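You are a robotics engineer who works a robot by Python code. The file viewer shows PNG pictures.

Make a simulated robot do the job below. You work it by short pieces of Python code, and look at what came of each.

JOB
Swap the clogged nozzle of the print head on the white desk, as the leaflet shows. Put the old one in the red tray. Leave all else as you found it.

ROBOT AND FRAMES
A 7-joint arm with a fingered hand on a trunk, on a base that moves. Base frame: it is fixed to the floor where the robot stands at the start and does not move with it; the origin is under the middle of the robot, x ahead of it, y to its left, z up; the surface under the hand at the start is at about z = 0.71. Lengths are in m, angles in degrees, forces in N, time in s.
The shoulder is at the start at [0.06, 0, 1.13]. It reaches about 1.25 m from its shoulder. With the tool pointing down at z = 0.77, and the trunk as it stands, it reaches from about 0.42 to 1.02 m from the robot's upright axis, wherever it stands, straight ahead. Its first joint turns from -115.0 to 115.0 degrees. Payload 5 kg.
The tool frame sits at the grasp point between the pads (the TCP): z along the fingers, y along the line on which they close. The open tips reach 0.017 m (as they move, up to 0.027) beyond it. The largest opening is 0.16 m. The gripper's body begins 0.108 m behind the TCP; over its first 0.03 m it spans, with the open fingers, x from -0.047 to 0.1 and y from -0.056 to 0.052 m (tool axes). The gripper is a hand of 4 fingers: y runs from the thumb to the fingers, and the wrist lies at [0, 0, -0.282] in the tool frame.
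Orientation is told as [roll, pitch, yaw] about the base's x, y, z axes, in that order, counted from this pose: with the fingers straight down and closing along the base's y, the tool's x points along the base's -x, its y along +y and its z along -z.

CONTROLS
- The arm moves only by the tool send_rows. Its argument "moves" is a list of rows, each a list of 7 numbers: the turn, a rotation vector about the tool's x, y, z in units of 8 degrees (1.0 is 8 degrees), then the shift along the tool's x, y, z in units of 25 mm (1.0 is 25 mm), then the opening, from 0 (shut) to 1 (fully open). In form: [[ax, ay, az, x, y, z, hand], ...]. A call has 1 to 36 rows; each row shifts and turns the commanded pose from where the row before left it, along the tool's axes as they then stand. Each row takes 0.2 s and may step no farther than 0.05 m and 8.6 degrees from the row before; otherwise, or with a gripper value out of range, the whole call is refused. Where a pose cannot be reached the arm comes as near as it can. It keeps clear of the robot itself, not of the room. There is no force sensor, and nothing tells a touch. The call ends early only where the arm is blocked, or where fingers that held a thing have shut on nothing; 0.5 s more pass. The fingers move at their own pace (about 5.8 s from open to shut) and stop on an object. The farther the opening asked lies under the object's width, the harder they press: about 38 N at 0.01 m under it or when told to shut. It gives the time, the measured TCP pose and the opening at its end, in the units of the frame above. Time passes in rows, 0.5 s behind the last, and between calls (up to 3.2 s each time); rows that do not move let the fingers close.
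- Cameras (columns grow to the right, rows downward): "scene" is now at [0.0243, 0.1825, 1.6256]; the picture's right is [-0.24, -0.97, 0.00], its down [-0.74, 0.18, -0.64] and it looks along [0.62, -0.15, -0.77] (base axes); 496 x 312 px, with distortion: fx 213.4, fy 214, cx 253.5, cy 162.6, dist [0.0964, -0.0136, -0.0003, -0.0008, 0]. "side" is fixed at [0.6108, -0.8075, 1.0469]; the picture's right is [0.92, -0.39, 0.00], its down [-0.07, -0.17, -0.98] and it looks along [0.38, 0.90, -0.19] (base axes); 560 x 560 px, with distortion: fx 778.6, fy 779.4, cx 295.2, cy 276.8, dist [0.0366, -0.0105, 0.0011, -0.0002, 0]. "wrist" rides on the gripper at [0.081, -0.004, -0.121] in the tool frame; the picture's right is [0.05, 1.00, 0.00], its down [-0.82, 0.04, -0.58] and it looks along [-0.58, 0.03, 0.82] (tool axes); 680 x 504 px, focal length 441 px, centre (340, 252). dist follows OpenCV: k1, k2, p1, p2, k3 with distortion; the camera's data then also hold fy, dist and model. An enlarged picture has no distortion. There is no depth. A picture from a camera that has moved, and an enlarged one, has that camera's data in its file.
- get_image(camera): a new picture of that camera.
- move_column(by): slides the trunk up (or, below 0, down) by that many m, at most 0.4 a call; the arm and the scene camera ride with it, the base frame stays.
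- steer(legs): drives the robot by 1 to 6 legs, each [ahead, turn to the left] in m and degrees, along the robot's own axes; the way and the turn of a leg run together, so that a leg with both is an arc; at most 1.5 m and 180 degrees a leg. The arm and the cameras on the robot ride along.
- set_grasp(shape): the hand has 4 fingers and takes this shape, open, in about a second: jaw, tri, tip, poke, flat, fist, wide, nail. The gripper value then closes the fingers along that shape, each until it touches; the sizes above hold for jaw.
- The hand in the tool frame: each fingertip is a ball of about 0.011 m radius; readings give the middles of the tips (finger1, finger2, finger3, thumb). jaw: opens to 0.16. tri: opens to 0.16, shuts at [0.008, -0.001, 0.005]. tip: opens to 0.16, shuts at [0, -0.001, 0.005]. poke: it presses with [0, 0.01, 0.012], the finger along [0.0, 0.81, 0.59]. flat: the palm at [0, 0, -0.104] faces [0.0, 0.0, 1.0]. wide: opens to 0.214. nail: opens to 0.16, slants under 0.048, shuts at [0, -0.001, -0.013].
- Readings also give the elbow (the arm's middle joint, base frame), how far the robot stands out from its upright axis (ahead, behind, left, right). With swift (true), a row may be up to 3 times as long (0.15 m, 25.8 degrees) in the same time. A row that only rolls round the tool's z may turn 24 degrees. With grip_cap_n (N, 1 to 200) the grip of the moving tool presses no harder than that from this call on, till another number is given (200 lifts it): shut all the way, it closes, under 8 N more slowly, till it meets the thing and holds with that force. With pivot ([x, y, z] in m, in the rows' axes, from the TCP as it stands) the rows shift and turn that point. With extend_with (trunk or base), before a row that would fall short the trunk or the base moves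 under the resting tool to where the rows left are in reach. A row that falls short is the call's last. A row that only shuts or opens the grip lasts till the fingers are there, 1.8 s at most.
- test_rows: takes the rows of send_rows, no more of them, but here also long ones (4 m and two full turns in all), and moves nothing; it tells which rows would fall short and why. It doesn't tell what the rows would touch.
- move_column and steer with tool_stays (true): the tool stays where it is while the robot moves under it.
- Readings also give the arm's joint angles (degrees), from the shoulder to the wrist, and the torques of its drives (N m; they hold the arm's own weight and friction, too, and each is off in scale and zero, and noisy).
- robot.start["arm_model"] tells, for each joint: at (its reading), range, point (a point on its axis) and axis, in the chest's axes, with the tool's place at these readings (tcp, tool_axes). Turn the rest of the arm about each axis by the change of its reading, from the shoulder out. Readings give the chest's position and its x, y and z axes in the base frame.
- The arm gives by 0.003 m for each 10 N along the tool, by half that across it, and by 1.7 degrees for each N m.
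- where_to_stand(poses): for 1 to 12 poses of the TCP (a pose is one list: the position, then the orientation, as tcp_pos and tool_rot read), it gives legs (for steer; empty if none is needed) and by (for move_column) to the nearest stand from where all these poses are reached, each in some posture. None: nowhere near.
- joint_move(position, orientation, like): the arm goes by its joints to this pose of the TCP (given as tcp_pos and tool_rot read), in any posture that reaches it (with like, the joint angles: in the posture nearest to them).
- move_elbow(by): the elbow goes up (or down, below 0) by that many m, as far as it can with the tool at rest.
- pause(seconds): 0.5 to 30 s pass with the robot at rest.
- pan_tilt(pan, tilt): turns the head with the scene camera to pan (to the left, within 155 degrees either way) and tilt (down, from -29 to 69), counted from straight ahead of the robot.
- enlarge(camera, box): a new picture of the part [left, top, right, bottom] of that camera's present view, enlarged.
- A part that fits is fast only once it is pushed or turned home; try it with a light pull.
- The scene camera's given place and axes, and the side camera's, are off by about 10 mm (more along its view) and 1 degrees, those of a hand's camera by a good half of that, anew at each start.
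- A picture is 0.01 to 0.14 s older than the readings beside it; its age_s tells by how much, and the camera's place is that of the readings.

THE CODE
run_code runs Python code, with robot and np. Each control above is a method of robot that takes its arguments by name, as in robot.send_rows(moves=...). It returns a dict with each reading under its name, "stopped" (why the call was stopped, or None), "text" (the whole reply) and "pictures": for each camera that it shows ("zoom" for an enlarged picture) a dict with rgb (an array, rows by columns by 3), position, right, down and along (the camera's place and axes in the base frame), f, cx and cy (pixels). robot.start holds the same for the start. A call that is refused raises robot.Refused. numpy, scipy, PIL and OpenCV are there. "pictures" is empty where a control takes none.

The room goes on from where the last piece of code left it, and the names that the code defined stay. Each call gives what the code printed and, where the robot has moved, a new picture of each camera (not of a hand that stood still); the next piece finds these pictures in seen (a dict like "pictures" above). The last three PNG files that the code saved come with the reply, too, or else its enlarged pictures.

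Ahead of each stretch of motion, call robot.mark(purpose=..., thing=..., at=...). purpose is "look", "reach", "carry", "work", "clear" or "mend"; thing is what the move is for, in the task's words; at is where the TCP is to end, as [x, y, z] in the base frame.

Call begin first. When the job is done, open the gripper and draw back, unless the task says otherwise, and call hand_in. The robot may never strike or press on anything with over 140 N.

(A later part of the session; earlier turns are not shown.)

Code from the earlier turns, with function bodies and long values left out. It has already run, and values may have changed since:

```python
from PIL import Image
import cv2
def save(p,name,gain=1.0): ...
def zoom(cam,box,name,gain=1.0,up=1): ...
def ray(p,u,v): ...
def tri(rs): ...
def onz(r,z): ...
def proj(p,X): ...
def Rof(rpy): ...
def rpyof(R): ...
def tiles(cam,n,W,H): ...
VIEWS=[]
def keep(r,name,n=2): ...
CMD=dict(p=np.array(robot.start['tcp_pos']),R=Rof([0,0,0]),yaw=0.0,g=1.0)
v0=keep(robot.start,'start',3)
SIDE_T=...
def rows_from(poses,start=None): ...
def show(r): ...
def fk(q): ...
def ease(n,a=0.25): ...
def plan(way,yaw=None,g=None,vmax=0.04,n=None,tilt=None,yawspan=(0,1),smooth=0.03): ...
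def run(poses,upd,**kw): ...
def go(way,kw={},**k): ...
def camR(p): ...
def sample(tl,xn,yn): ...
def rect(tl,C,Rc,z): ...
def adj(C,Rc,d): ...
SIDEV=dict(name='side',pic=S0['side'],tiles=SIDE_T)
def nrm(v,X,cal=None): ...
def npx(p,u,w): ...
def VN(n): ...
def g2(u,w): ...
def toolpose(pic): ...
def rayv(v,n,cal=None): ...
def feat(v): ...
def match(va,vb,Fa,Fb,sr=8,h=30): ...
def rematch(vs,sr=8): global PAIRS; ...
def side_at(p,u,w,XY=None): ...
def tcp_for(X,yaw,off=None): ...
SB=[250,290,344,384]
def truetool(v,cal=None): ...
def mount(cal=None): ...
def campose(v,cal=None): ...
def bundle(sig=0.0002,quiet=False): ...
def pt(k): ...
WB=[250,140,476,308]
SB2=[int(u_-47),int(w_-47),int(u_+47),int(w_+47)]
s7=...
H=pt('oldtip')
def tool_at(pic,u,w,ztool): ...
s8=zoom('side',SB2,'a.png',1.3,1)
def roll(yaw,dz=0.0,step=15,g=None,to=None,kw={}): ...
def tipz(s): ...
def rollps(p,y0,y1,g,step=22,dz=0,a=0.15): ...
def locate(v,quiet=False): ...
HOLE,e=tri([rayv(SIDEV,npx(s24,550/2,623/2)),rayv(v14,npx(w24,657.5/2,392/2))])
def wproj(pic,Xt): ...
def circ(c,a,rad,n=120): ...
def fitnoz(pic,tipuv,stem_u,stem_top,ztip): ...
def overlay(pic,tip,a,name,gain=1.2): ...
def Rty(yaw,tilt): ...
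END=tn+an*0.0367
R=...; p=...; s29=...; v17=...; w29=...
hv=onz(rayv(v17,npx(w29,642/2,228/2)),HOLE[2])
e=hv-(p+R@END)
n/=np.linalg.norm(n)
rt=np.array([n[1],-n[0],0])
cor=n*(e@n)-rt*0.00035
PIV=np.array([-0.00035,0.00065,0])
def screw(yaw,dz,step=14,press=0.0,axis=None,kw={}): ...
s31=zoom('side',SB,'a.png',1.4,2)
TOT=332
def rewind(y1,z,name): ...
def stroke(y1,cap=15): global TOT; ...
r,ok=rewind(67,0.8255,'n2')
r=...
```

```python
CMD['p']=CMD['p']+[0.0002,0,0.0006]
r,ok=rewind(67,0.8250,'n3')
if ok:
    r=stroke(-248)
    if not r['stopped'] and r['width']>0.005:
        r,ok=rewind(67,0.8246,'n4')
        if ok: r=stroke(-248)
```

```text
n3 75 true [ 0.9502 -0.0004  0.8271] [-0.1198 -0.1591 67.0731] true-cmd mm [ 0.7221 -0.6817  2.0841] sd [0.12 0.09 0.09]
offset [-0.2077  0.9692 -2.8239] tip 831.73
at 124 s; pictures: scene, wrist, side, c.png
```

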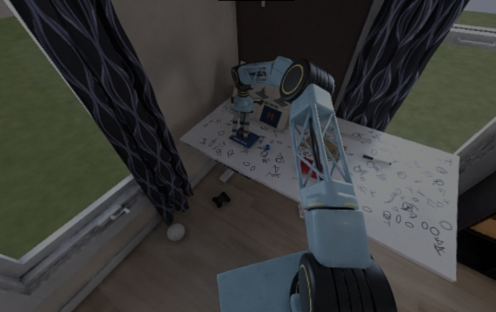

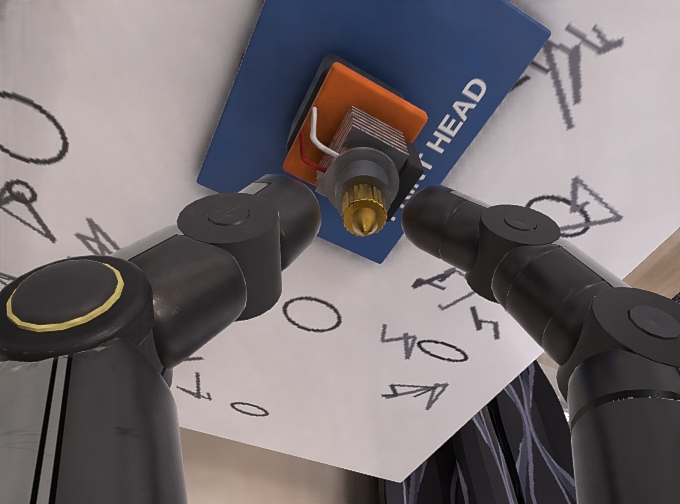

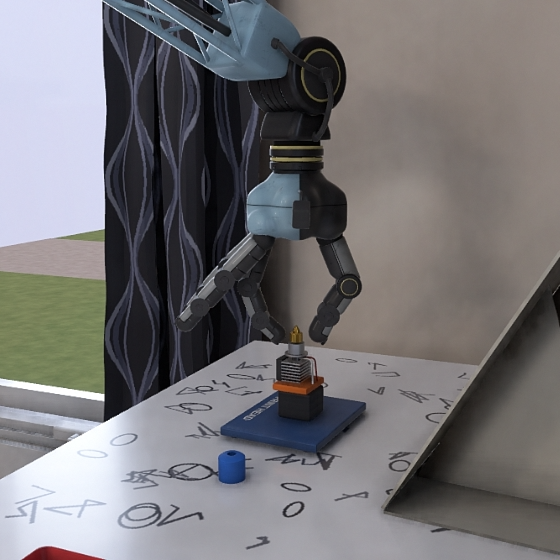

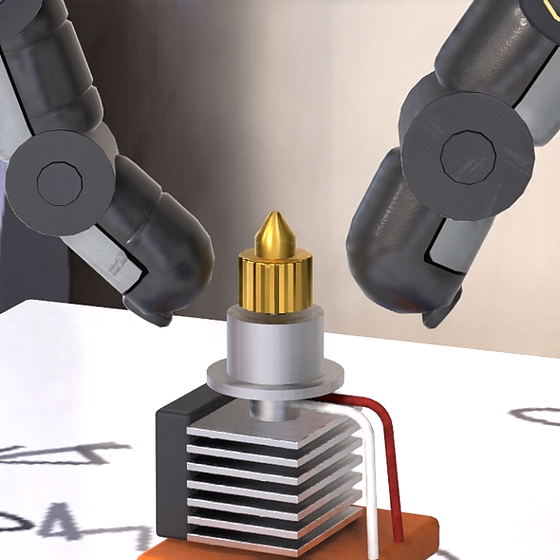

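```python
def stroke(y1,z,cap=15,step=19):
    global TOT
    p,R=truetool(VIEWS[-1]); CMD['p']=p.copy(); G=np.array([0.9494,0.0003,z])
    d=CMD['yaw']-y1; dz=-0.0007*d/360-0.0005
    robot.mark(purpose='work',thing='new nozzle (screw in)',at=(G+[0,0,dz]).tolist())
    run([(G,CMD['R'],0.135),(G,CMD['R'],0.0)],dict(g=0.0),grip_cap_n=cap)
    r=roll(y1,dz,step=step); TOT+=d; show(r)
    print(TOT,'tip',tipz(zoom('side',SB,'a.png',1.4,1)),'expected',round(833.0-0.7*TOT/360,2)); zoom('wrist',WB,'b.png',1.3,1)
    return r
r=stroke(-248,0.8250)
if not r['stopped'] and r['width']>0.005:
    r,ok=rewind(67,0.8245,'n4')
    if not r['stopped'] and np.linalg.norm(truetool(VIEWS[-1])[0]-CMD['p'])<0.003: r=stroke(-248,0.8245)
```

```text
stopped None
time_s 130.0
tcp_pos [0.9485, 0.0013, 0.8242]
tool_rot [-0.2, -0.3, 111.8]
width 0.01
fingertips [[0.0304, 0.0966, 0.004], [-0.0004, 0.0151, 0.0058], [-0.0302, 0.1017, 0.0018], [0.0005, -0.0171, 0.0047]]
joint angles [-10.9, 67.1, -24.9, 55.6, 26.2, 62.1, 145.9]
joint torques [4.51, -56.55, -10.01, -10.28, -0.39, -0.03, 0.37]
chest position [-0.0002, -0.0002, 1.1299]
cmd [0.9494 0.0003 0.8239] [  0.   0. 112.] err mm [-0.9     1.      0.3125]
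962 tip 831.08 expected 831.13
n4 73 true [ 0.9484 -0.0001  0.823 ] [ 0.1228 -0.1096 66.7742] true-cmd mm [-1.1487 -0.4442 -1.4735] sd [0.12 0.09 0.09]
offset [-0.7274 -0.8219 -6.8804] tip 831.12
stopped None
time_s 142.6
tcp_pos [0.9498, 0.0015, 0.8229]
tool_rot [0.2, -0.1, 111.5]
width 0.0103
fingertips [[0.0298, 0.098, 0.0039], [-0.0006, 0.0139, 0.0062], [-0.0299, 0.1032, 0.0021], [-0.0007, -0.0173, 0.0031]]
joint angles [-10.6, 67.1, -23.9, 55.5, 25.1, 61.9, 146.7]
joint torques [2.09, -61.43, -9.64, -12.37, 0.3, -1.35, 0.39]
chest position [0.0004, -0.0008, 1.1296]
cmd [0.9494 0.0003 0.8234] [  0.   0. 112.] err mm [ 0.4     1.2    -0.4875]
1277 tip 830.53 expected 830.52
at 143 s; pictures: scene, wrist, side, c.png, a.png, b.png
```

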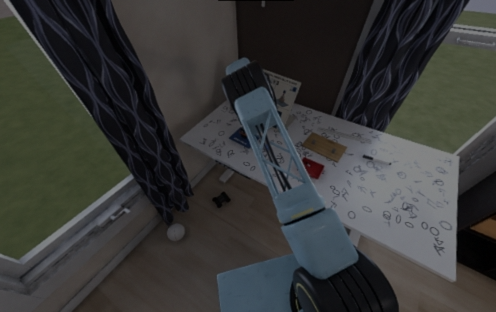

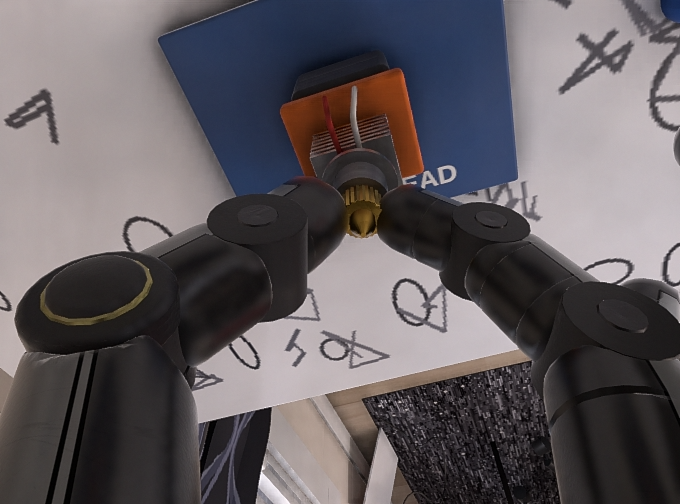

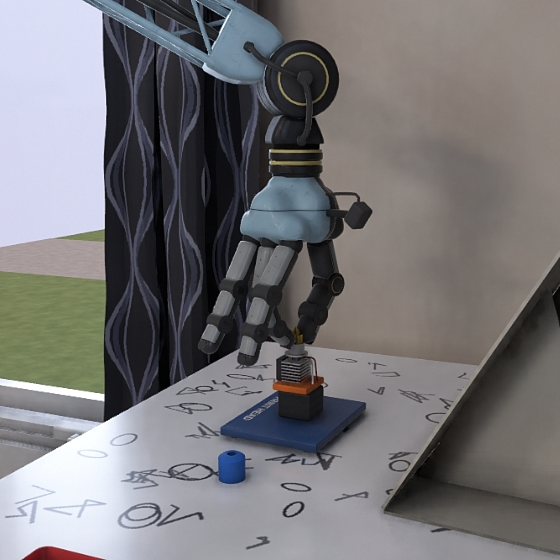

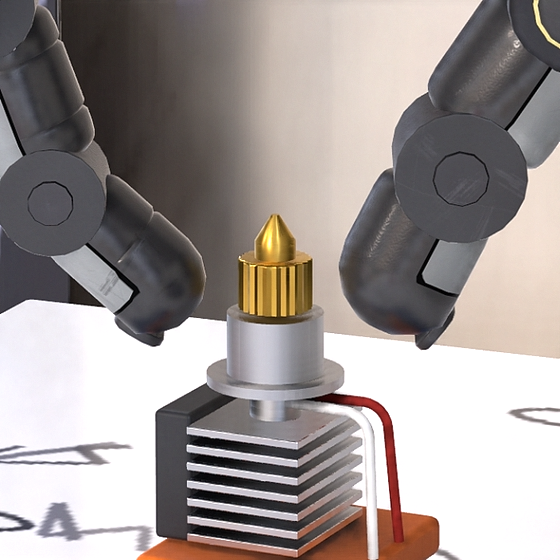

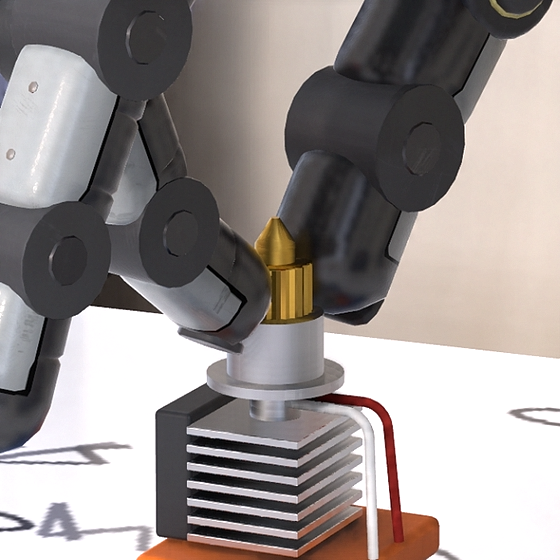

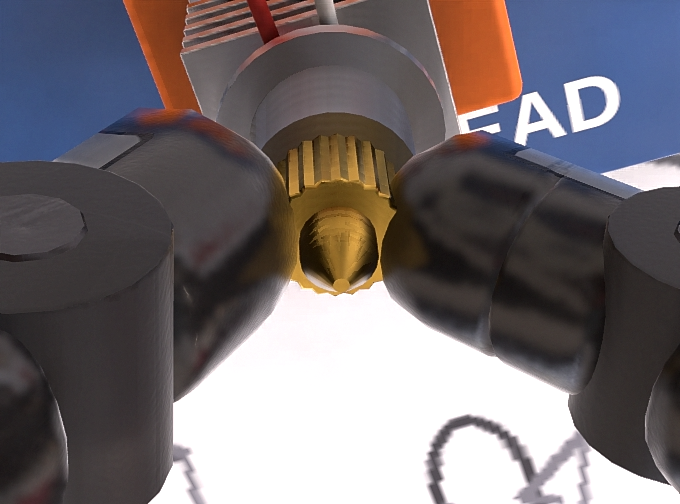

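```python
r,ok=rewind(55,0.8245,'n5')
wopen=zoom('wrist',[305,170,418,254],'c.png',1.3,1); vopen=VIEWS[-1]
if not r['stopped'] and np.linalg.norm(truetool(VIEWS[-1])[0]-CMD['p'])<0.003: r=stroke(-70,0.8246,cap=25,step=14)
WK=[305,170,418,254]
wk0=zoom('wrist',WK,'b.png',1.3,1)
```

```text
n5 81 true [0.9502 0.0011 0.8242] [-0.1107  0.0863 54.7494] true-cmd mm [ 0.7497  0.8357 -0.3477] sd [0.13 0.1  0.1 ]
offset [ 1.2766  0.1309 -5.7525] tip 830.52
stopped None
time_s 152.4
tcp_pos [0.9492, 0.0011, 0.8241]
tool_rot [0.4, 0.3, -70.4]
width 0.0087
fingertips [[0.03, 0.1074, -0.0012], [-0.0005, 0.014, 0.0059], [-0.0304, 0.0954, 0.0046], [0.0, -0.0164, 0.0031]]
joint angles [4.8, 65.0, 10.7, 56.3, -10.9, 59.2, -14.4]
joint torques [5.35, -57.46, -2.07, -11.32, -0.21, -0.22, 0.32]
chest position [0.0002, -0.0007, 1.1293]
cmd [0.9494 0.0003 0.8239] [  0.   0. -70.] err mm [-0.2     0.8     0.2431]
1402 tip 830.2 expected 830.27
at 152 s; pictures: scene, wrist, side, c.png, a.png, b.png
```

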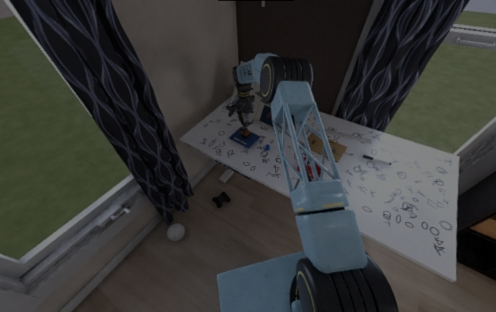

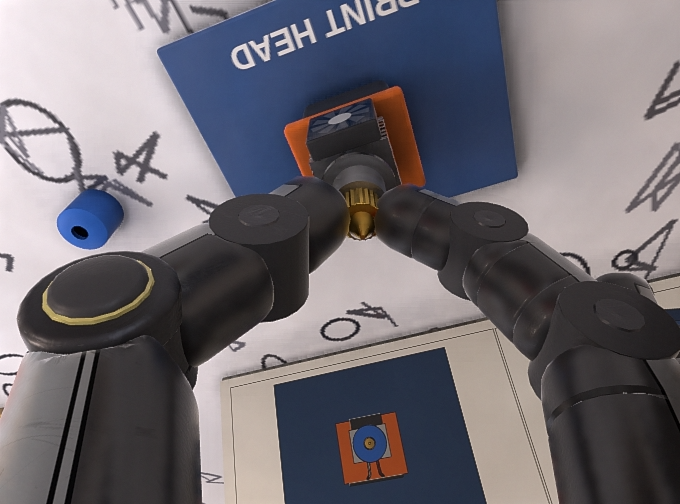

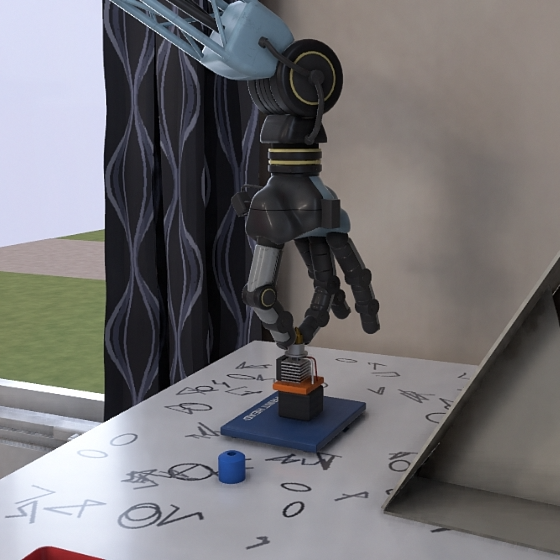

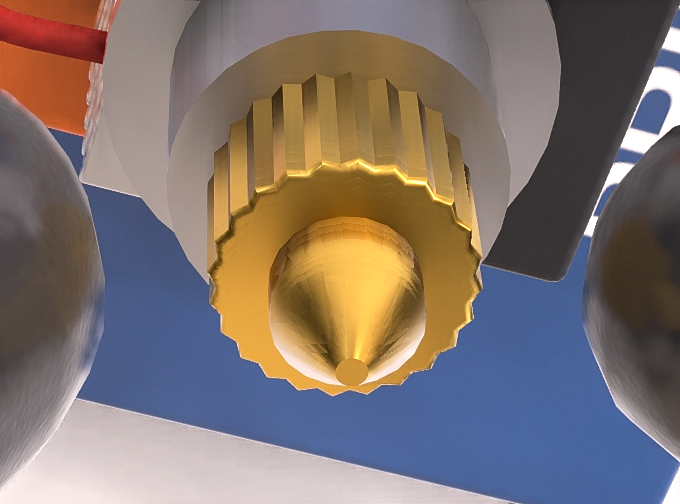

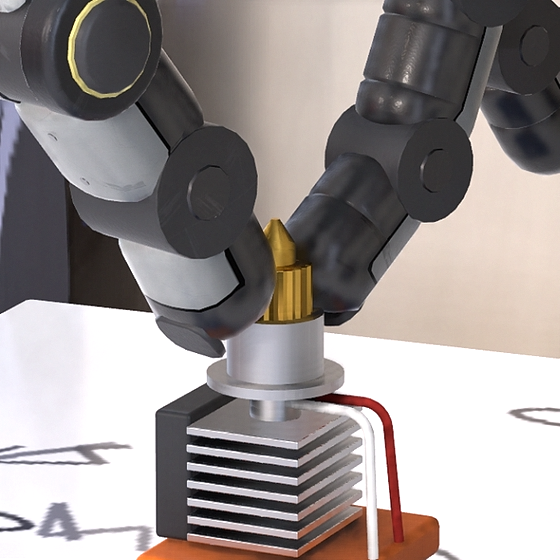

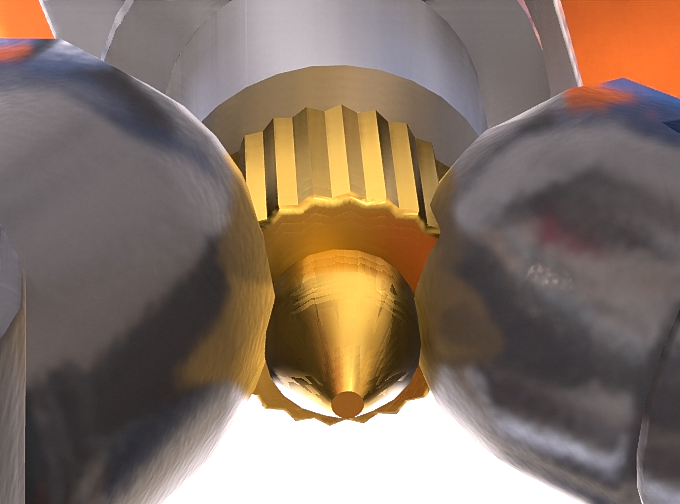

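```python
def phase(pic,tipuv=None):
    g=pic['rgb'].astype(np.float32)
    T=wk0['rgb'][385:424,328:368].astype(np.float32)
    c=cv2.matchTemplate(g[340:470,290:410],T,cv2.TM_CCOEFF_NORMED); j,i=np.unravel_index(c.argmax(),c.shape)
    tipuv=(290+i+20,340+j+19.5)
    tip=tool_at(pic,*tipuv,-0.006); th=np.radians(np.arange(-37.5,37.5,0.25)); prof=0
    for L in (0.011,0.013,0.015,0.017):
        P=tip+np.c_[0.007*np.cos(th),0.007*np.sin(th),np.full_like(th,L)]; uv=wproj(pic,P).astype(np.float32)
        prof=prof+cv2.remap(g.mean(-1),uv[:,:1]-0.5,uv[:,1:]-0.5,cv2.INTER_LINEAR)[:,0]
    z=np.sum((prof-prof.mean())*np.exp(1j*24*th)); e=np.abs(np.gradient(prof)); z2=np.sum((e-e.mean())*np.exp(1j*48*th))
    return tipuv,round(np.degrees(np.angle(z))/24,2),round(np.degrees(np.angle(z2))/48,2)
def headshift():
    t=robot.enlarge(camera='side',box=[150,330,380,560])['pictures']['zoom']['rgb'].astype(np.float32); o=[]
    for (u,w) in [(185,250),(515,190),(405,290)]:
        T=SIDE_T[1]['rgb'][w-18:w+12,u-20:u+20].astype(np.float32)
        c=cv2.matchTemplate(t[w-33:w+27,u-35:u+35],T,cv2.TM_CCOEFF_NORMED); j,i=np.unravel_index(c.argmax(),c.shape); o.append((int(i-15),int(j-15)))
    return o
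print(phase(wk0),headshift())
robot.mark(purpose='work',thing='new nozzle (hand tight)',at=CMD['p'].tolist())
r=roll(-95,0,step=7); show(r)
wk1=zoom('wrist',WK,'b.png',1.3,1); print(phase(wk1),headshift(),tipz(zoom('side',SB,'a.png',1.4,1)))
```

```text
((np.int64(348), np.float64(404.5)), np.float64(-3.93), np.float64(-0.76)) [(0, 0), (0, 0), (0, 0)]
stopped None
time_s 153.5
tcp_pos [0.9495, 0.001, 0.8241]
tool_rot [0.1, 0.3, -95.0]
width 0.0086
fingertips [[0.03, 0.1074, -0.0012], [-0.0005, 0.014, 0.0059], [-0.0304, 0.0954, 0.0046], [0.0, -0.0164, 0.0031]]
joint angles [2.5, 64.8, 5.6, 56.0, -5.6, 59.1, 7.7]
joint torques [7.84, -56.09, -4.4, -11.57, -0.44, -0.24, 0.39]
chest position [0.0003, -0.0006, 1.1293]
cmd [0.9494 0.0003 0.8239] [  0.   0. -95.] err mm [0.1    0.7    0.2431]
((np.int64(347), np.float64(400.5)), np.float64(-5.85), np.float64(-1.97)) [(0, 0), (0, 0), (0, 0)] 830.13
at 153 s; pictures: scene, wrist, side, b.png, a.png
```

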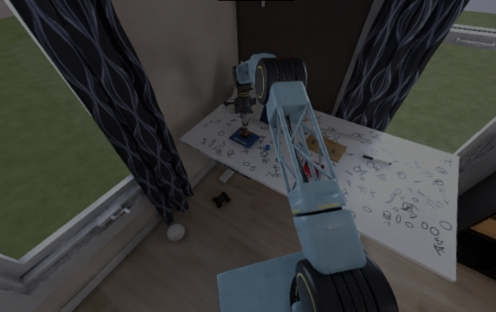

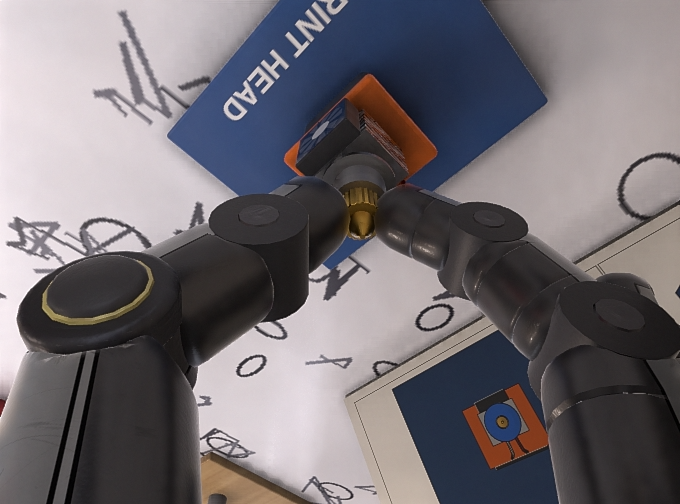

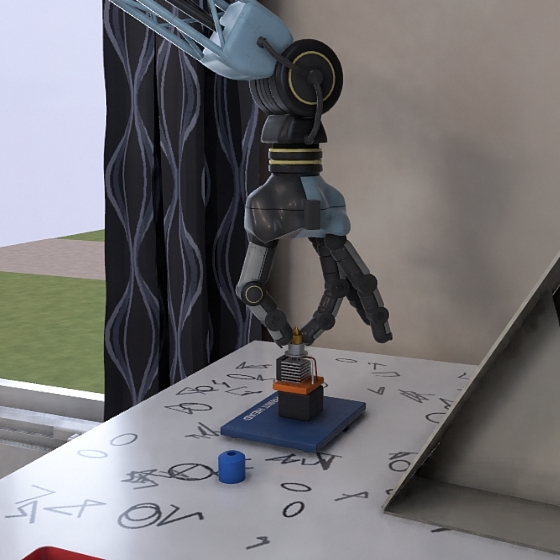

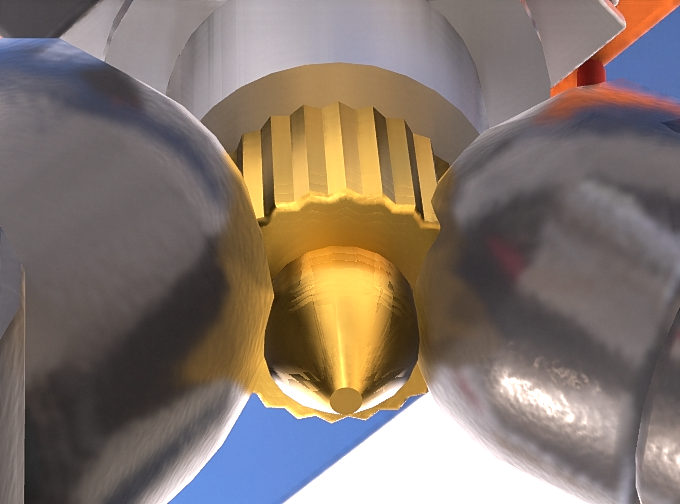

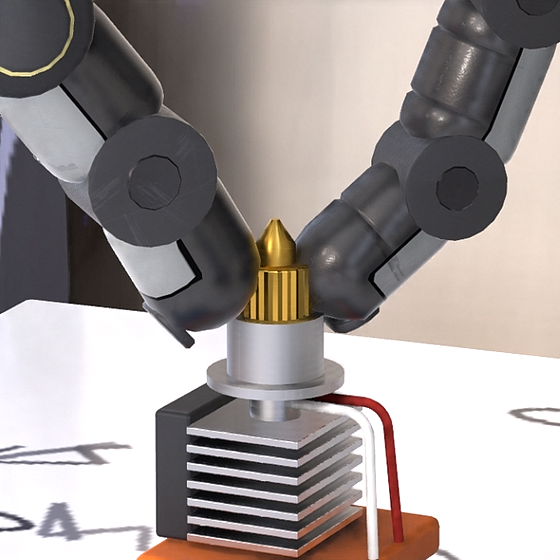

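```python
r=roll(-107,0,step=7); print(r['joint torques'],r['tool_rot'],r['width'])
wk2=zoom('wrist',WK,'b.png',1.3,1); print(phase(wk2),headshift(),tipz(zoom('side',SB,'a.png',1.4,1)))
```

```text
[5.89, -55.39, -5.52, -12.6, -0.22, 0.16, 0.51] [0.0, 0.0, -107.1] 0.0086
((np.int64(347), np.float64(401.5)), np.float64(-7.23), np.float64(-3.23)) [(0, 0), (0, 0), (0, 0)] 830.14
at 154 s; pictures: scene, wrist, side, b.png, a.png
```

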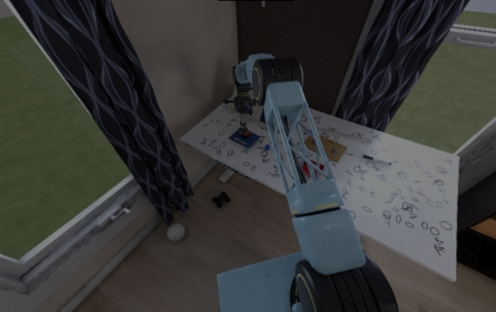

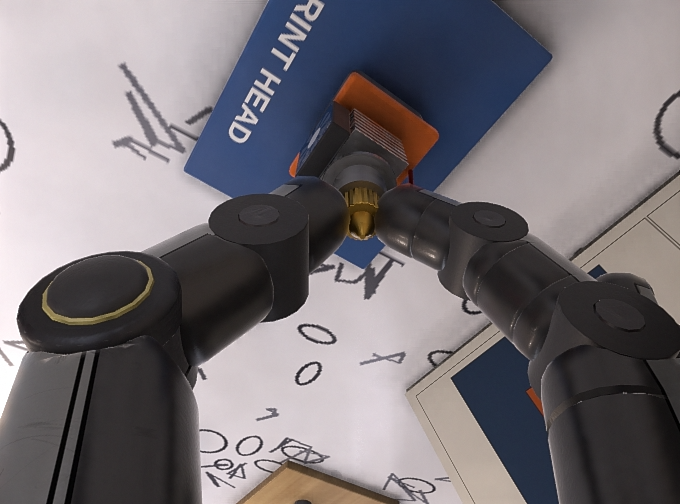

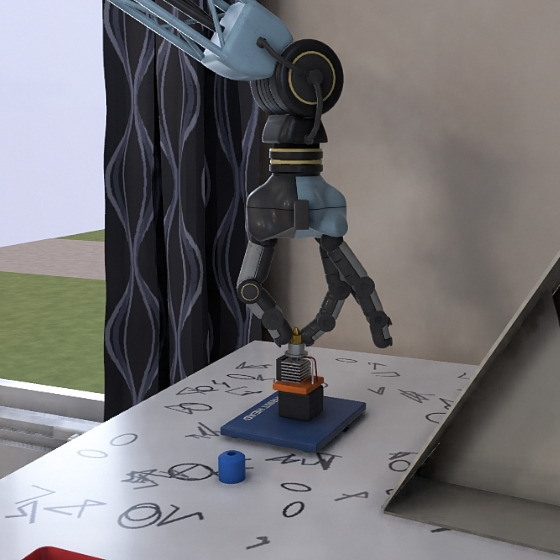

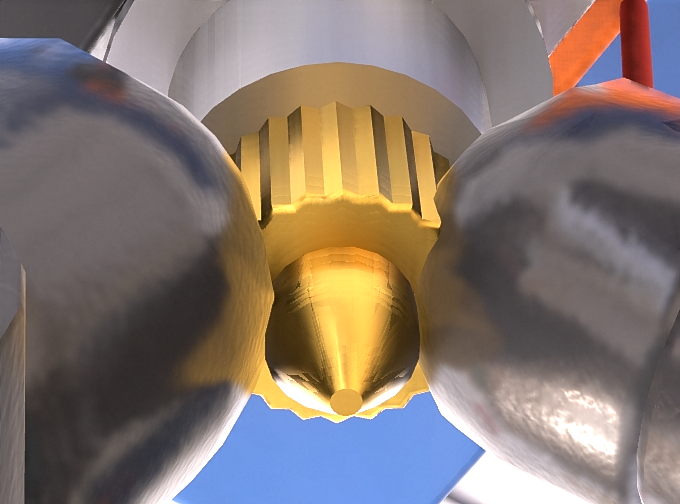

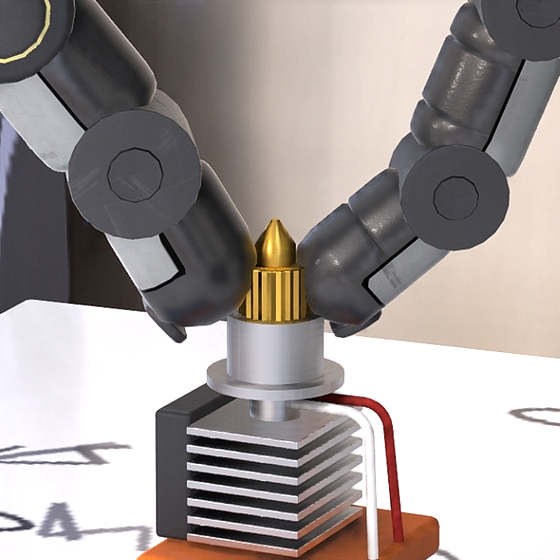

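```python
r=roll(-115,0,step=5); print(r['joint torques'],r['tool_rot'],r['width'])
wk3=zoom('wrist',WK,'b.png',1.3,1); sk3=zoom('side',SB,'a.png',1.4,1); print(phase(wk3),headshift(),tipz(sk3))
```

```text
[5.91, -56.56, -5.72, -11.7, -0.4, -0.18, 0.35] [0.1, 0.1, -115.2] 0.0086
((np.int64(346), np.float64(401.5)), np.float64(6.85), np.float64(3.17)) [(0, 0), (0, 0), (0, 0)] 830.12
at 155 s; pictures: scene, wrist, side, b.png, a.png
```

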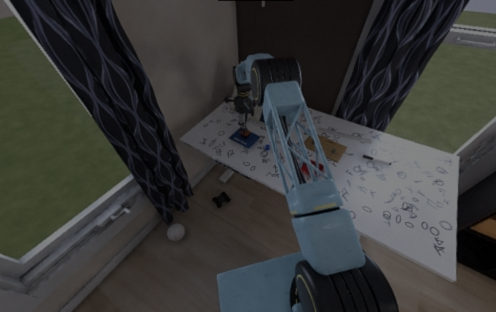

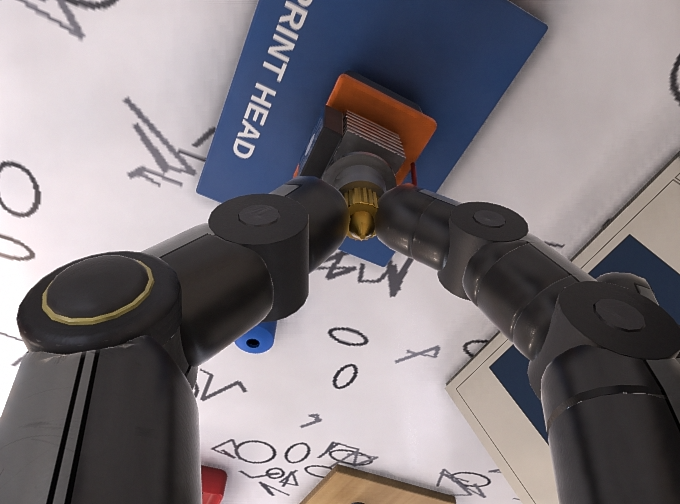

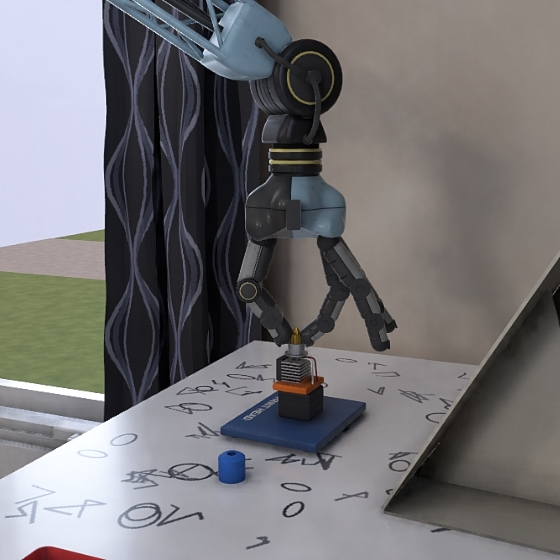

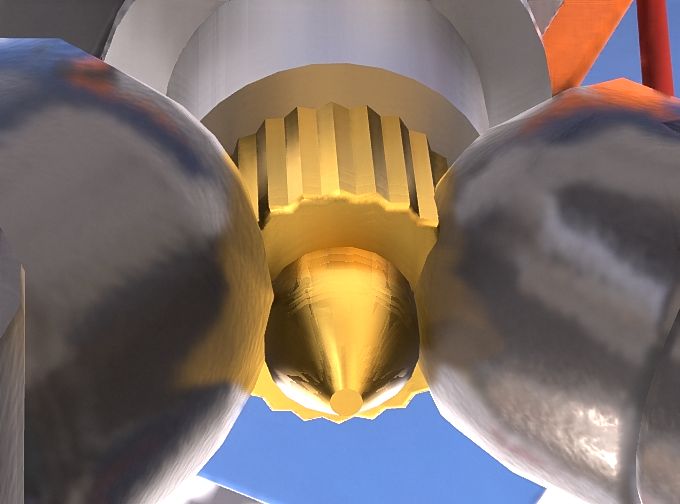

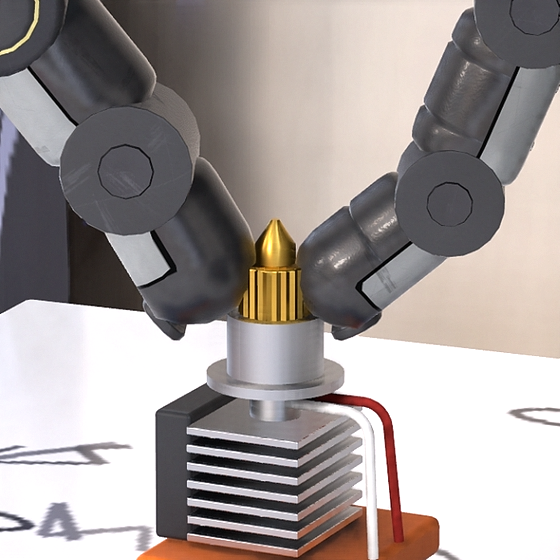

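```python
ph=phase(wk3)[1]; WKS=[wk3]
for i in range(6):
    r=roll(CMD['yaw']-10,0,step=5.1)
    wk=zoom('wrist',WK,'b.png',1.3,1); sk=zoom('side',SB,'a.png',1.4,1); WKS.append(wk)
    q=phase(wk); lag=(ph-q[1]+2.5)%15-2.5; ph=q[1]; hs=headshift()
    print(CMD['yaw'],'lag',round(lag,1),q,r['joint torques'][-1],r['tool_rot'],hs,tipz(sk))
    if lag>6 or np.abs(hs).max()>0 or r['stopped']: break
```

```text
-125 lag 6.1 ((np.int64(348), np.float64(411.5)), np.float64(0.78), np.float64(-2.68)) 0.34 [0.2, 0.2, -124.8] [(0, 0), (0, 0), (0, 0)] 830.11
at 156 s; pictures: scene, wrist, side, b.png, a.png
```

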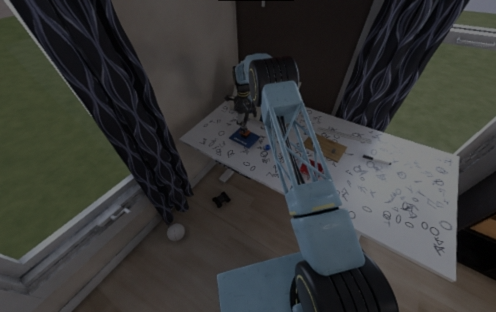

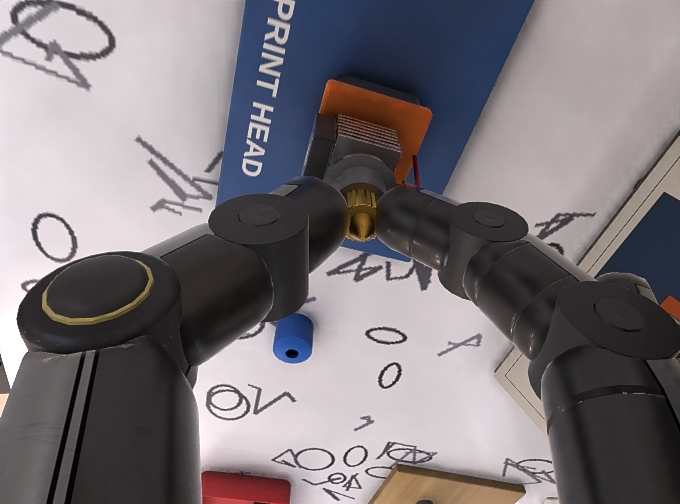

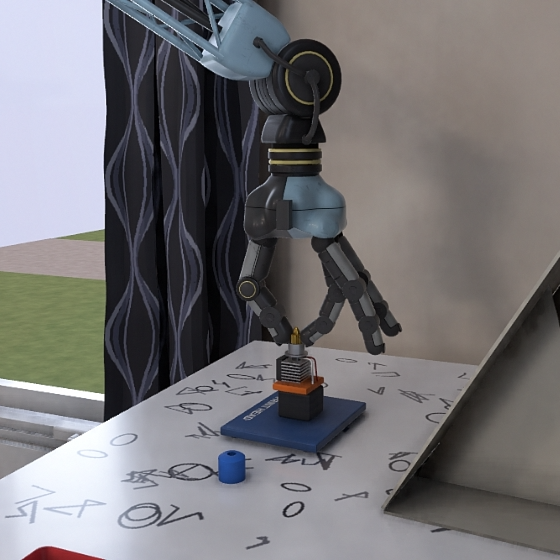

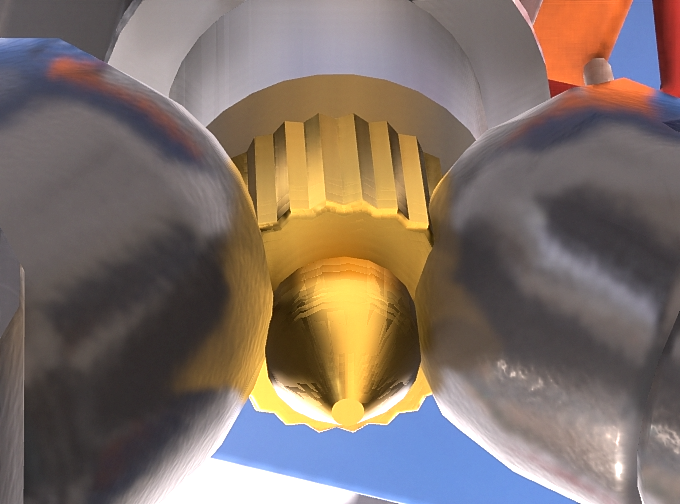

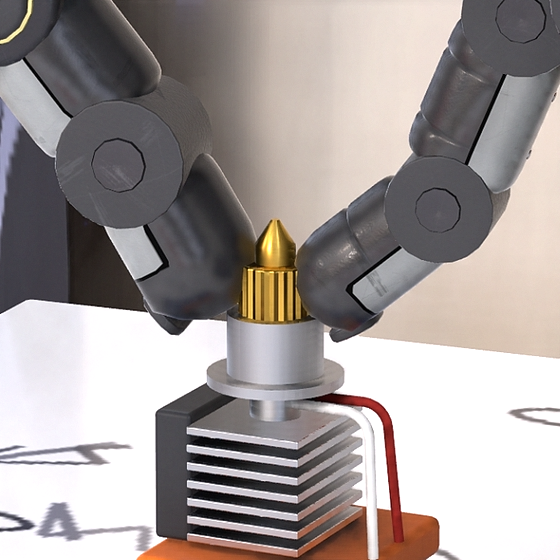

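```python
ps=[(CMD['p'],CMD['R'],0.0)]+[(CMD['p'],Rof([0,0,y]),0.0) for y in (-127,-131,-135)]
r=run(ps,dict(yaw=-135),grip_cap_n=36); show(r)
wk=zoom('wrist',WK,'b.png',1.3,1); sk2=zoom('side',SB,'a.png',1.4,2); WKS.append(wk)
q=phase(wk); lag=(ph-q[1]+2.5)%15-2.5; ph=q[1]
print('lag',round(lag,1),q,headshift(),tipz(sk2))
Image.fromarray(cv2.resize(np.hstack([s['rgb'][205:345,225:325] for s in (s7,sk3,sk,sk2)]),None,fx=4,fy=4,interpolation=cv2.INTER_CUBIC)).save('c.png')
```

```text
stopped None
time_s 156.6
tcp_pos [0.9508, 0.0036, 0.825]
tool_rot [0.0, 0.3, -134.8]
width 0.0085
fingertips [[0.03, 0.1074, -0.0012], [-0.0005, 0.014, 0.0059], [-0.0304, 0.0954, 0.0046], [-0.0007, -0.0152, 0.0029]]
joint angles [-1.2, 64.9, -2.5, 55.6, 3.0, 59.3, 43.4]
joint torques [8.54, -54.9, -6.59, -8.85, -0.76, 1.56, 0.5]
chest position [0.0006, -0.0004, 1.1293]
cmd [0.9494 0.0003 0.8239] [   0.    0. -135.] err mm [1.4    3.3    1.1431]
lag 1.9 ((np.int64(332), np.float64(423.5)), np.float64(-1.12), np.float64(3.33)) [(0, 0), (0, 0), (0, 0)] 830.12
at 157 s; pictures: scene, wrist, side, b.png, a.png, c.png
```

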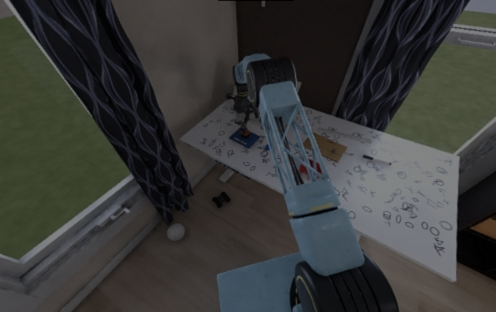

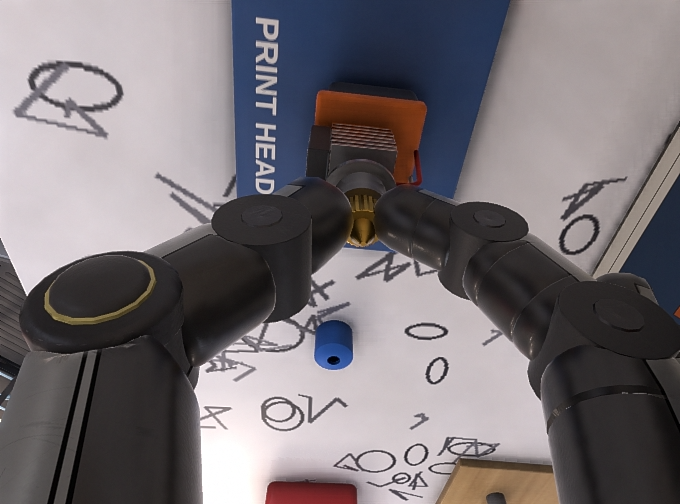

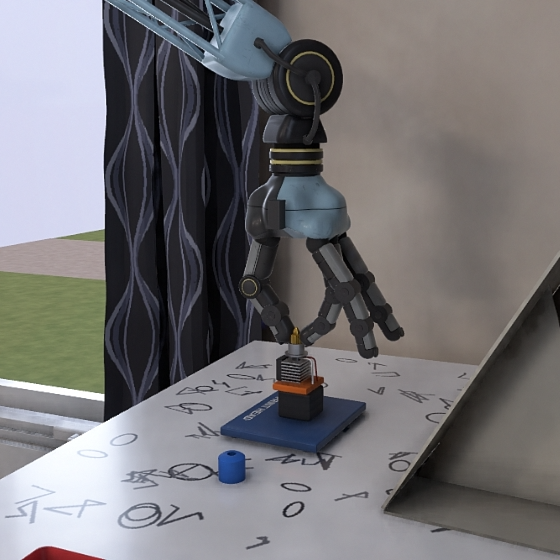

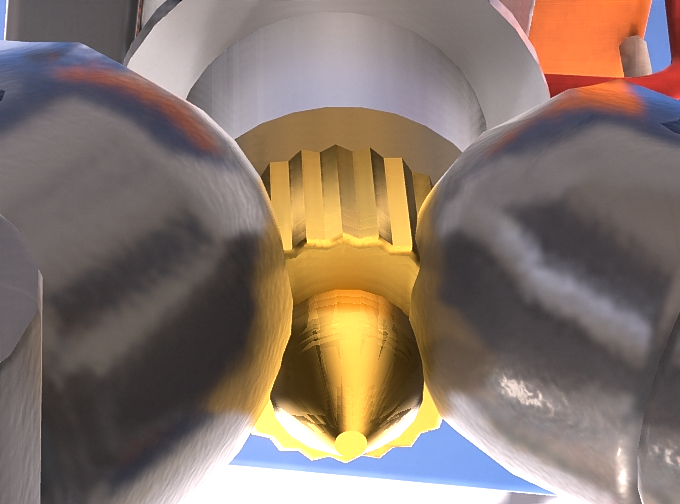

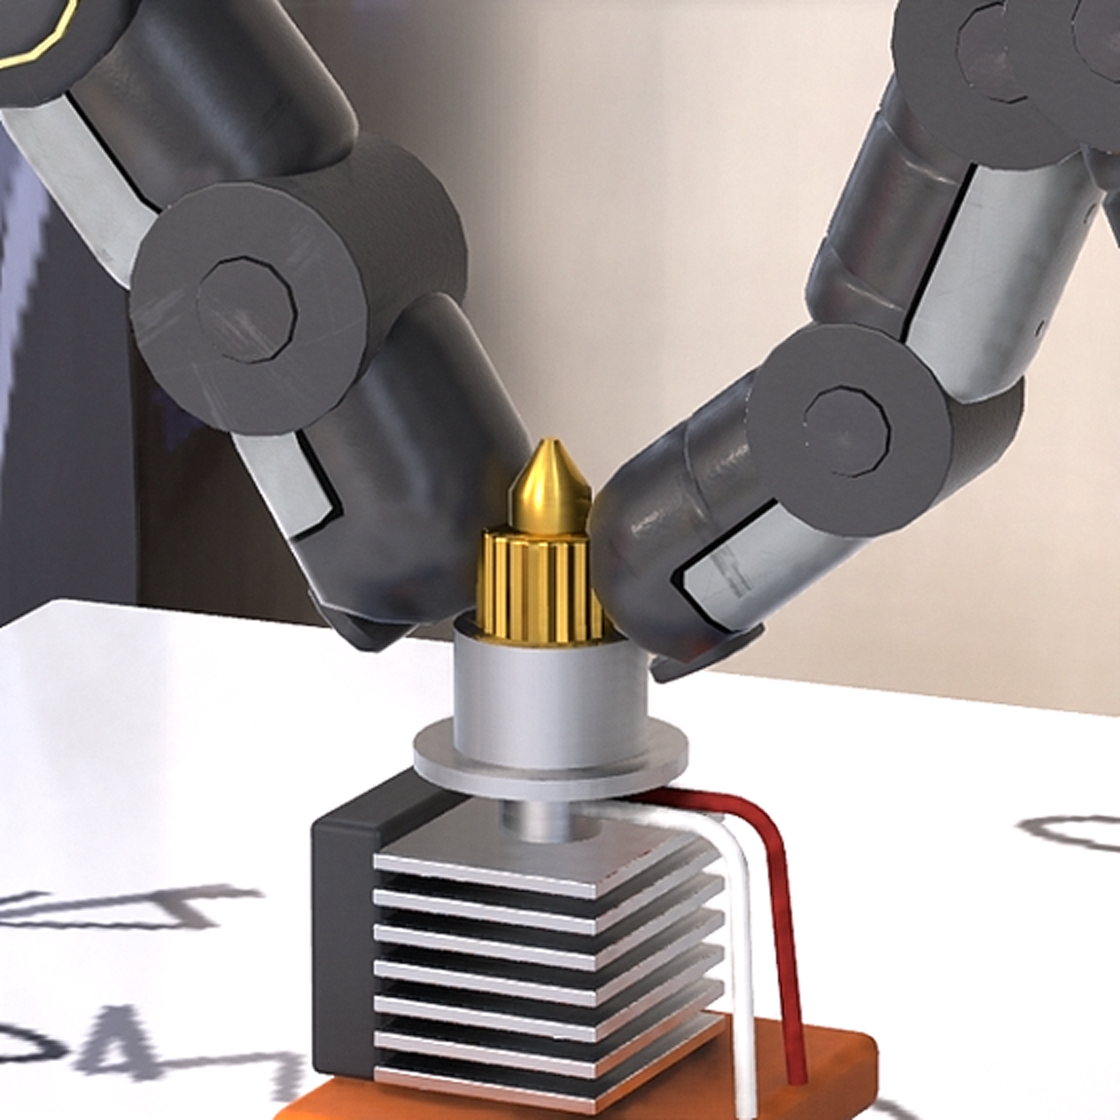

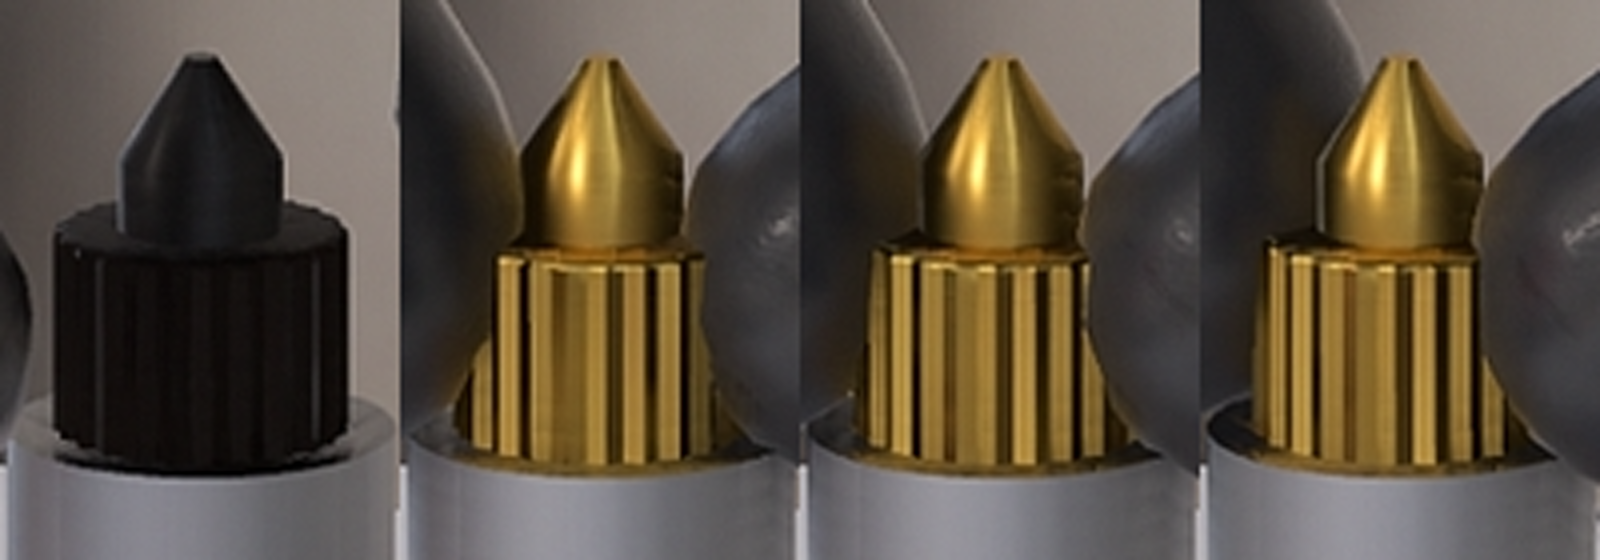

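```python
v20=keep(r,'tight',3); p,R=locate(v20)
ws=zoom('wrist',[278,302,391,386],'a.png',1.5,1)
print('plate corner',onz(rayv(v0,npx(v0['pic'],414,338)),0.722),'leaflet',onz(rayv(v0,npx(v0['pic'],301,334)),0.7115))
def stripes(s): 
    return s['rgb'][280:312,252:292].astype(float).mean((0,2))
for a,b in ((sk3,sk),(sk,sk2)):
    A,B=stripes(a),stripes(b); x=np.arange(len(A)); sh=np.arange(-4,4,0.1)
    c=[np.corrcoef(A[4:-4],np.interp(x+d,x,B)[4:-4])[0,1] for d in sh]; print('knurl turned deg',np.degrees(sh[np.argmax(c)]*0.196/7.1),max(c))
```

```text
tight 323 true [0.9513 0.0029 0.824 ] [  -0.014     0.3205 -134.8095] true-cmd mm [1.9179 2.5812 0.1754] sd [0.13 0.11 0.15]
plate corner [ 0.9292 -0.0931  0.722 ] leaflet [ 0.9395 -0.2311  0.7115]
knurl turned deg -3.7960471384442127 0.9603418881857071
knurl turned deg 5.6192785808842755e-15 0.9960897556716184
at 157 s; pictures: a.png
```

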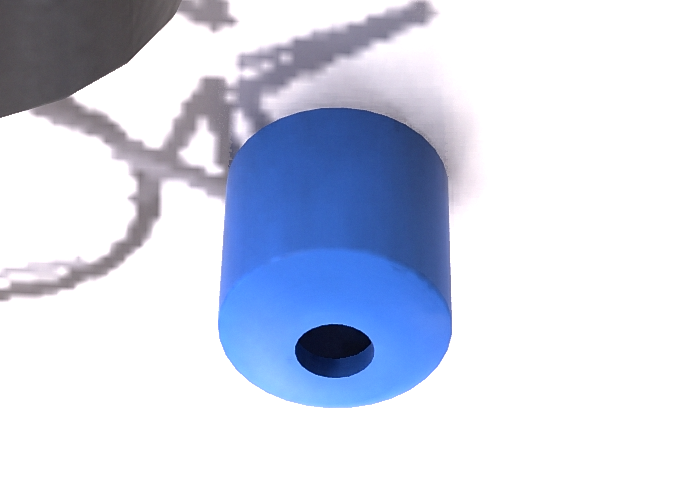

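```python
ST,e=tri([rayv(v20,npx(ws,334.5,351)),rayv(SIDEV,npx(s8,301,273))]); print(ST,e)
G=np.array([ST[0],ST[1],0.7345])
robot.mark(purpose='clear',thing='new nozzle',at=(CMD['p']+[0,0,0.04]).tolist())
r=run([(CMD['p'],CMD['R'],0.2)],dict(g=0.2),grip_cap_n=25); show(r)
sk4=zoom('side',SB,'c.png',1.4,1)
v21=keep(r,'released',3); p,R=locate(v21); CMD['p']=p.copy()
robot.mark(purpose='reach',thing='sock',at=G.tolist())
ps,u=plan([p+[0,0,0.045],[G[0],G[1],0.85],G+[0,0,0.005]],g=0.27,vmax=0.03,smooth=0.02)
ps+=[(G,ps[-1][1],0.27)]
t=robot.test_rows(moves=rows_from(ps))['text']; print(np.array([q[0] for q in ps]),t)
if t.startswith('every') and r['width']>0.027 and max(e)<0.001:
    r=run(ps,u); show(r); v22=keep(r,'at sock 2',3); p,R=locate(v22); print(R.T@(ST-p)*1000)
    s32=zoom('side',SB2,'a.png',1.3,1); w32=zoom('wrist',WB,'b.png',1.5,1)
```

```text
[ 0.834  -0.1094  0.737 ] [0.0, 0.0]
stopped None
time_s 158.3
tcp_pos [0.9484, 0.002, 0.8233]
tool_rot [-0.2, 0.0, -134.9]
width 0.0339
fingertips [[0.0298, 0.1218, -0.0118], [0.0, 0.0268, 0.0053], [-0.03, 0.1225, -0.0139], [0.0, -0.0298, 0.0033]]
joint angles [-1.1, 64.9, -2.6, 55.8, 2.9, 59.4, 43.4]
joint torques [3.59, -56.77, -3.95, -12.15, 0.09, -0.13, 0.37]
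chest position [0.0003, -0.0007, 1.1293]
cmd [0.9494 0.0003 0.8239] [   0.    0. -135.] err mm [-1.      1.7    -0.5569]
released 391 true [0.949  0.0005 0.8233] [  -0.1505    0.1079 -134.8688] true-cmd mm [-0.3506  0.2354 -0.5619] sd [0.12 0.1  0.15]
[[ 0.949   0.0005  0.8319]
 [ 0.949   0.0005  0.8491]
 [ 0.9381 -0.0099  0.8662]
 [ 0.9179 -0.0293  0.8633]
 [ 0.8976 -0.0486  0.8601]
 [ 0.8774 -0.0679  0.8569]
 [ 0.8572 -0.0873  0.8537]
 [ 0.838  -0.1056  0.8461]
 [ 0.834  -0.1094  0.8193]
 [ 0.834  -0.1094  0.7912]
 [ 0.834  -0.1094  0.7653]
 [ 0.834  -0.1094  0.7481]
 [ 0.834  -0.1094  0.7395]
 [ 0.834  -0.1094  0.7345]] every row is in reach
fingertips at the last pose, as now bent (base frame): [[0.941, -0.174, 0.746], [0.853, -0.128, 0.728], [0.9, -0.218, 0.748], [0.814, -0.088, 0.73]]
stopped None
time_s 161.6
tcp_pos [0.8349, -0.1082, 0.7349]
tool_rot [-0.2, 0.0, -134.9]
width 0.0431
fingertips [[0.0305, 0.1241, -0.0143], [-0.0003, 0.0318, 0.0063], [-0.0308, 0.1246, -0.0148], [0.0002, -0.0345, 0.0044]]
joint angles [7.0, 60.0, -1.6, 80.0, 2.5, 40.1, 35.1]
joint torques [2.66, -53.43, -3.61, -9.4, 0.17, -0.22, 0.29]
chest position [0.0005, 0.0005, 1.13]
cmd [ 0.834  -0.1094  0.7345] [   0.    0. -135.] err mm [0.8983 1.2052 0.4   ]
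at sock 2 194 true [ 0.8356 -0.1084  0.7348] [  -0.1755    0.0935 -134.8569] true-cmd mm [1.621  0.97   0.3164] sd [0.1  0.09 0.14]
[-1.8275 -0.4715 -2.1415]
at 162 s; pictures: scene, wrist, side, c.png, a.png, b.png
```

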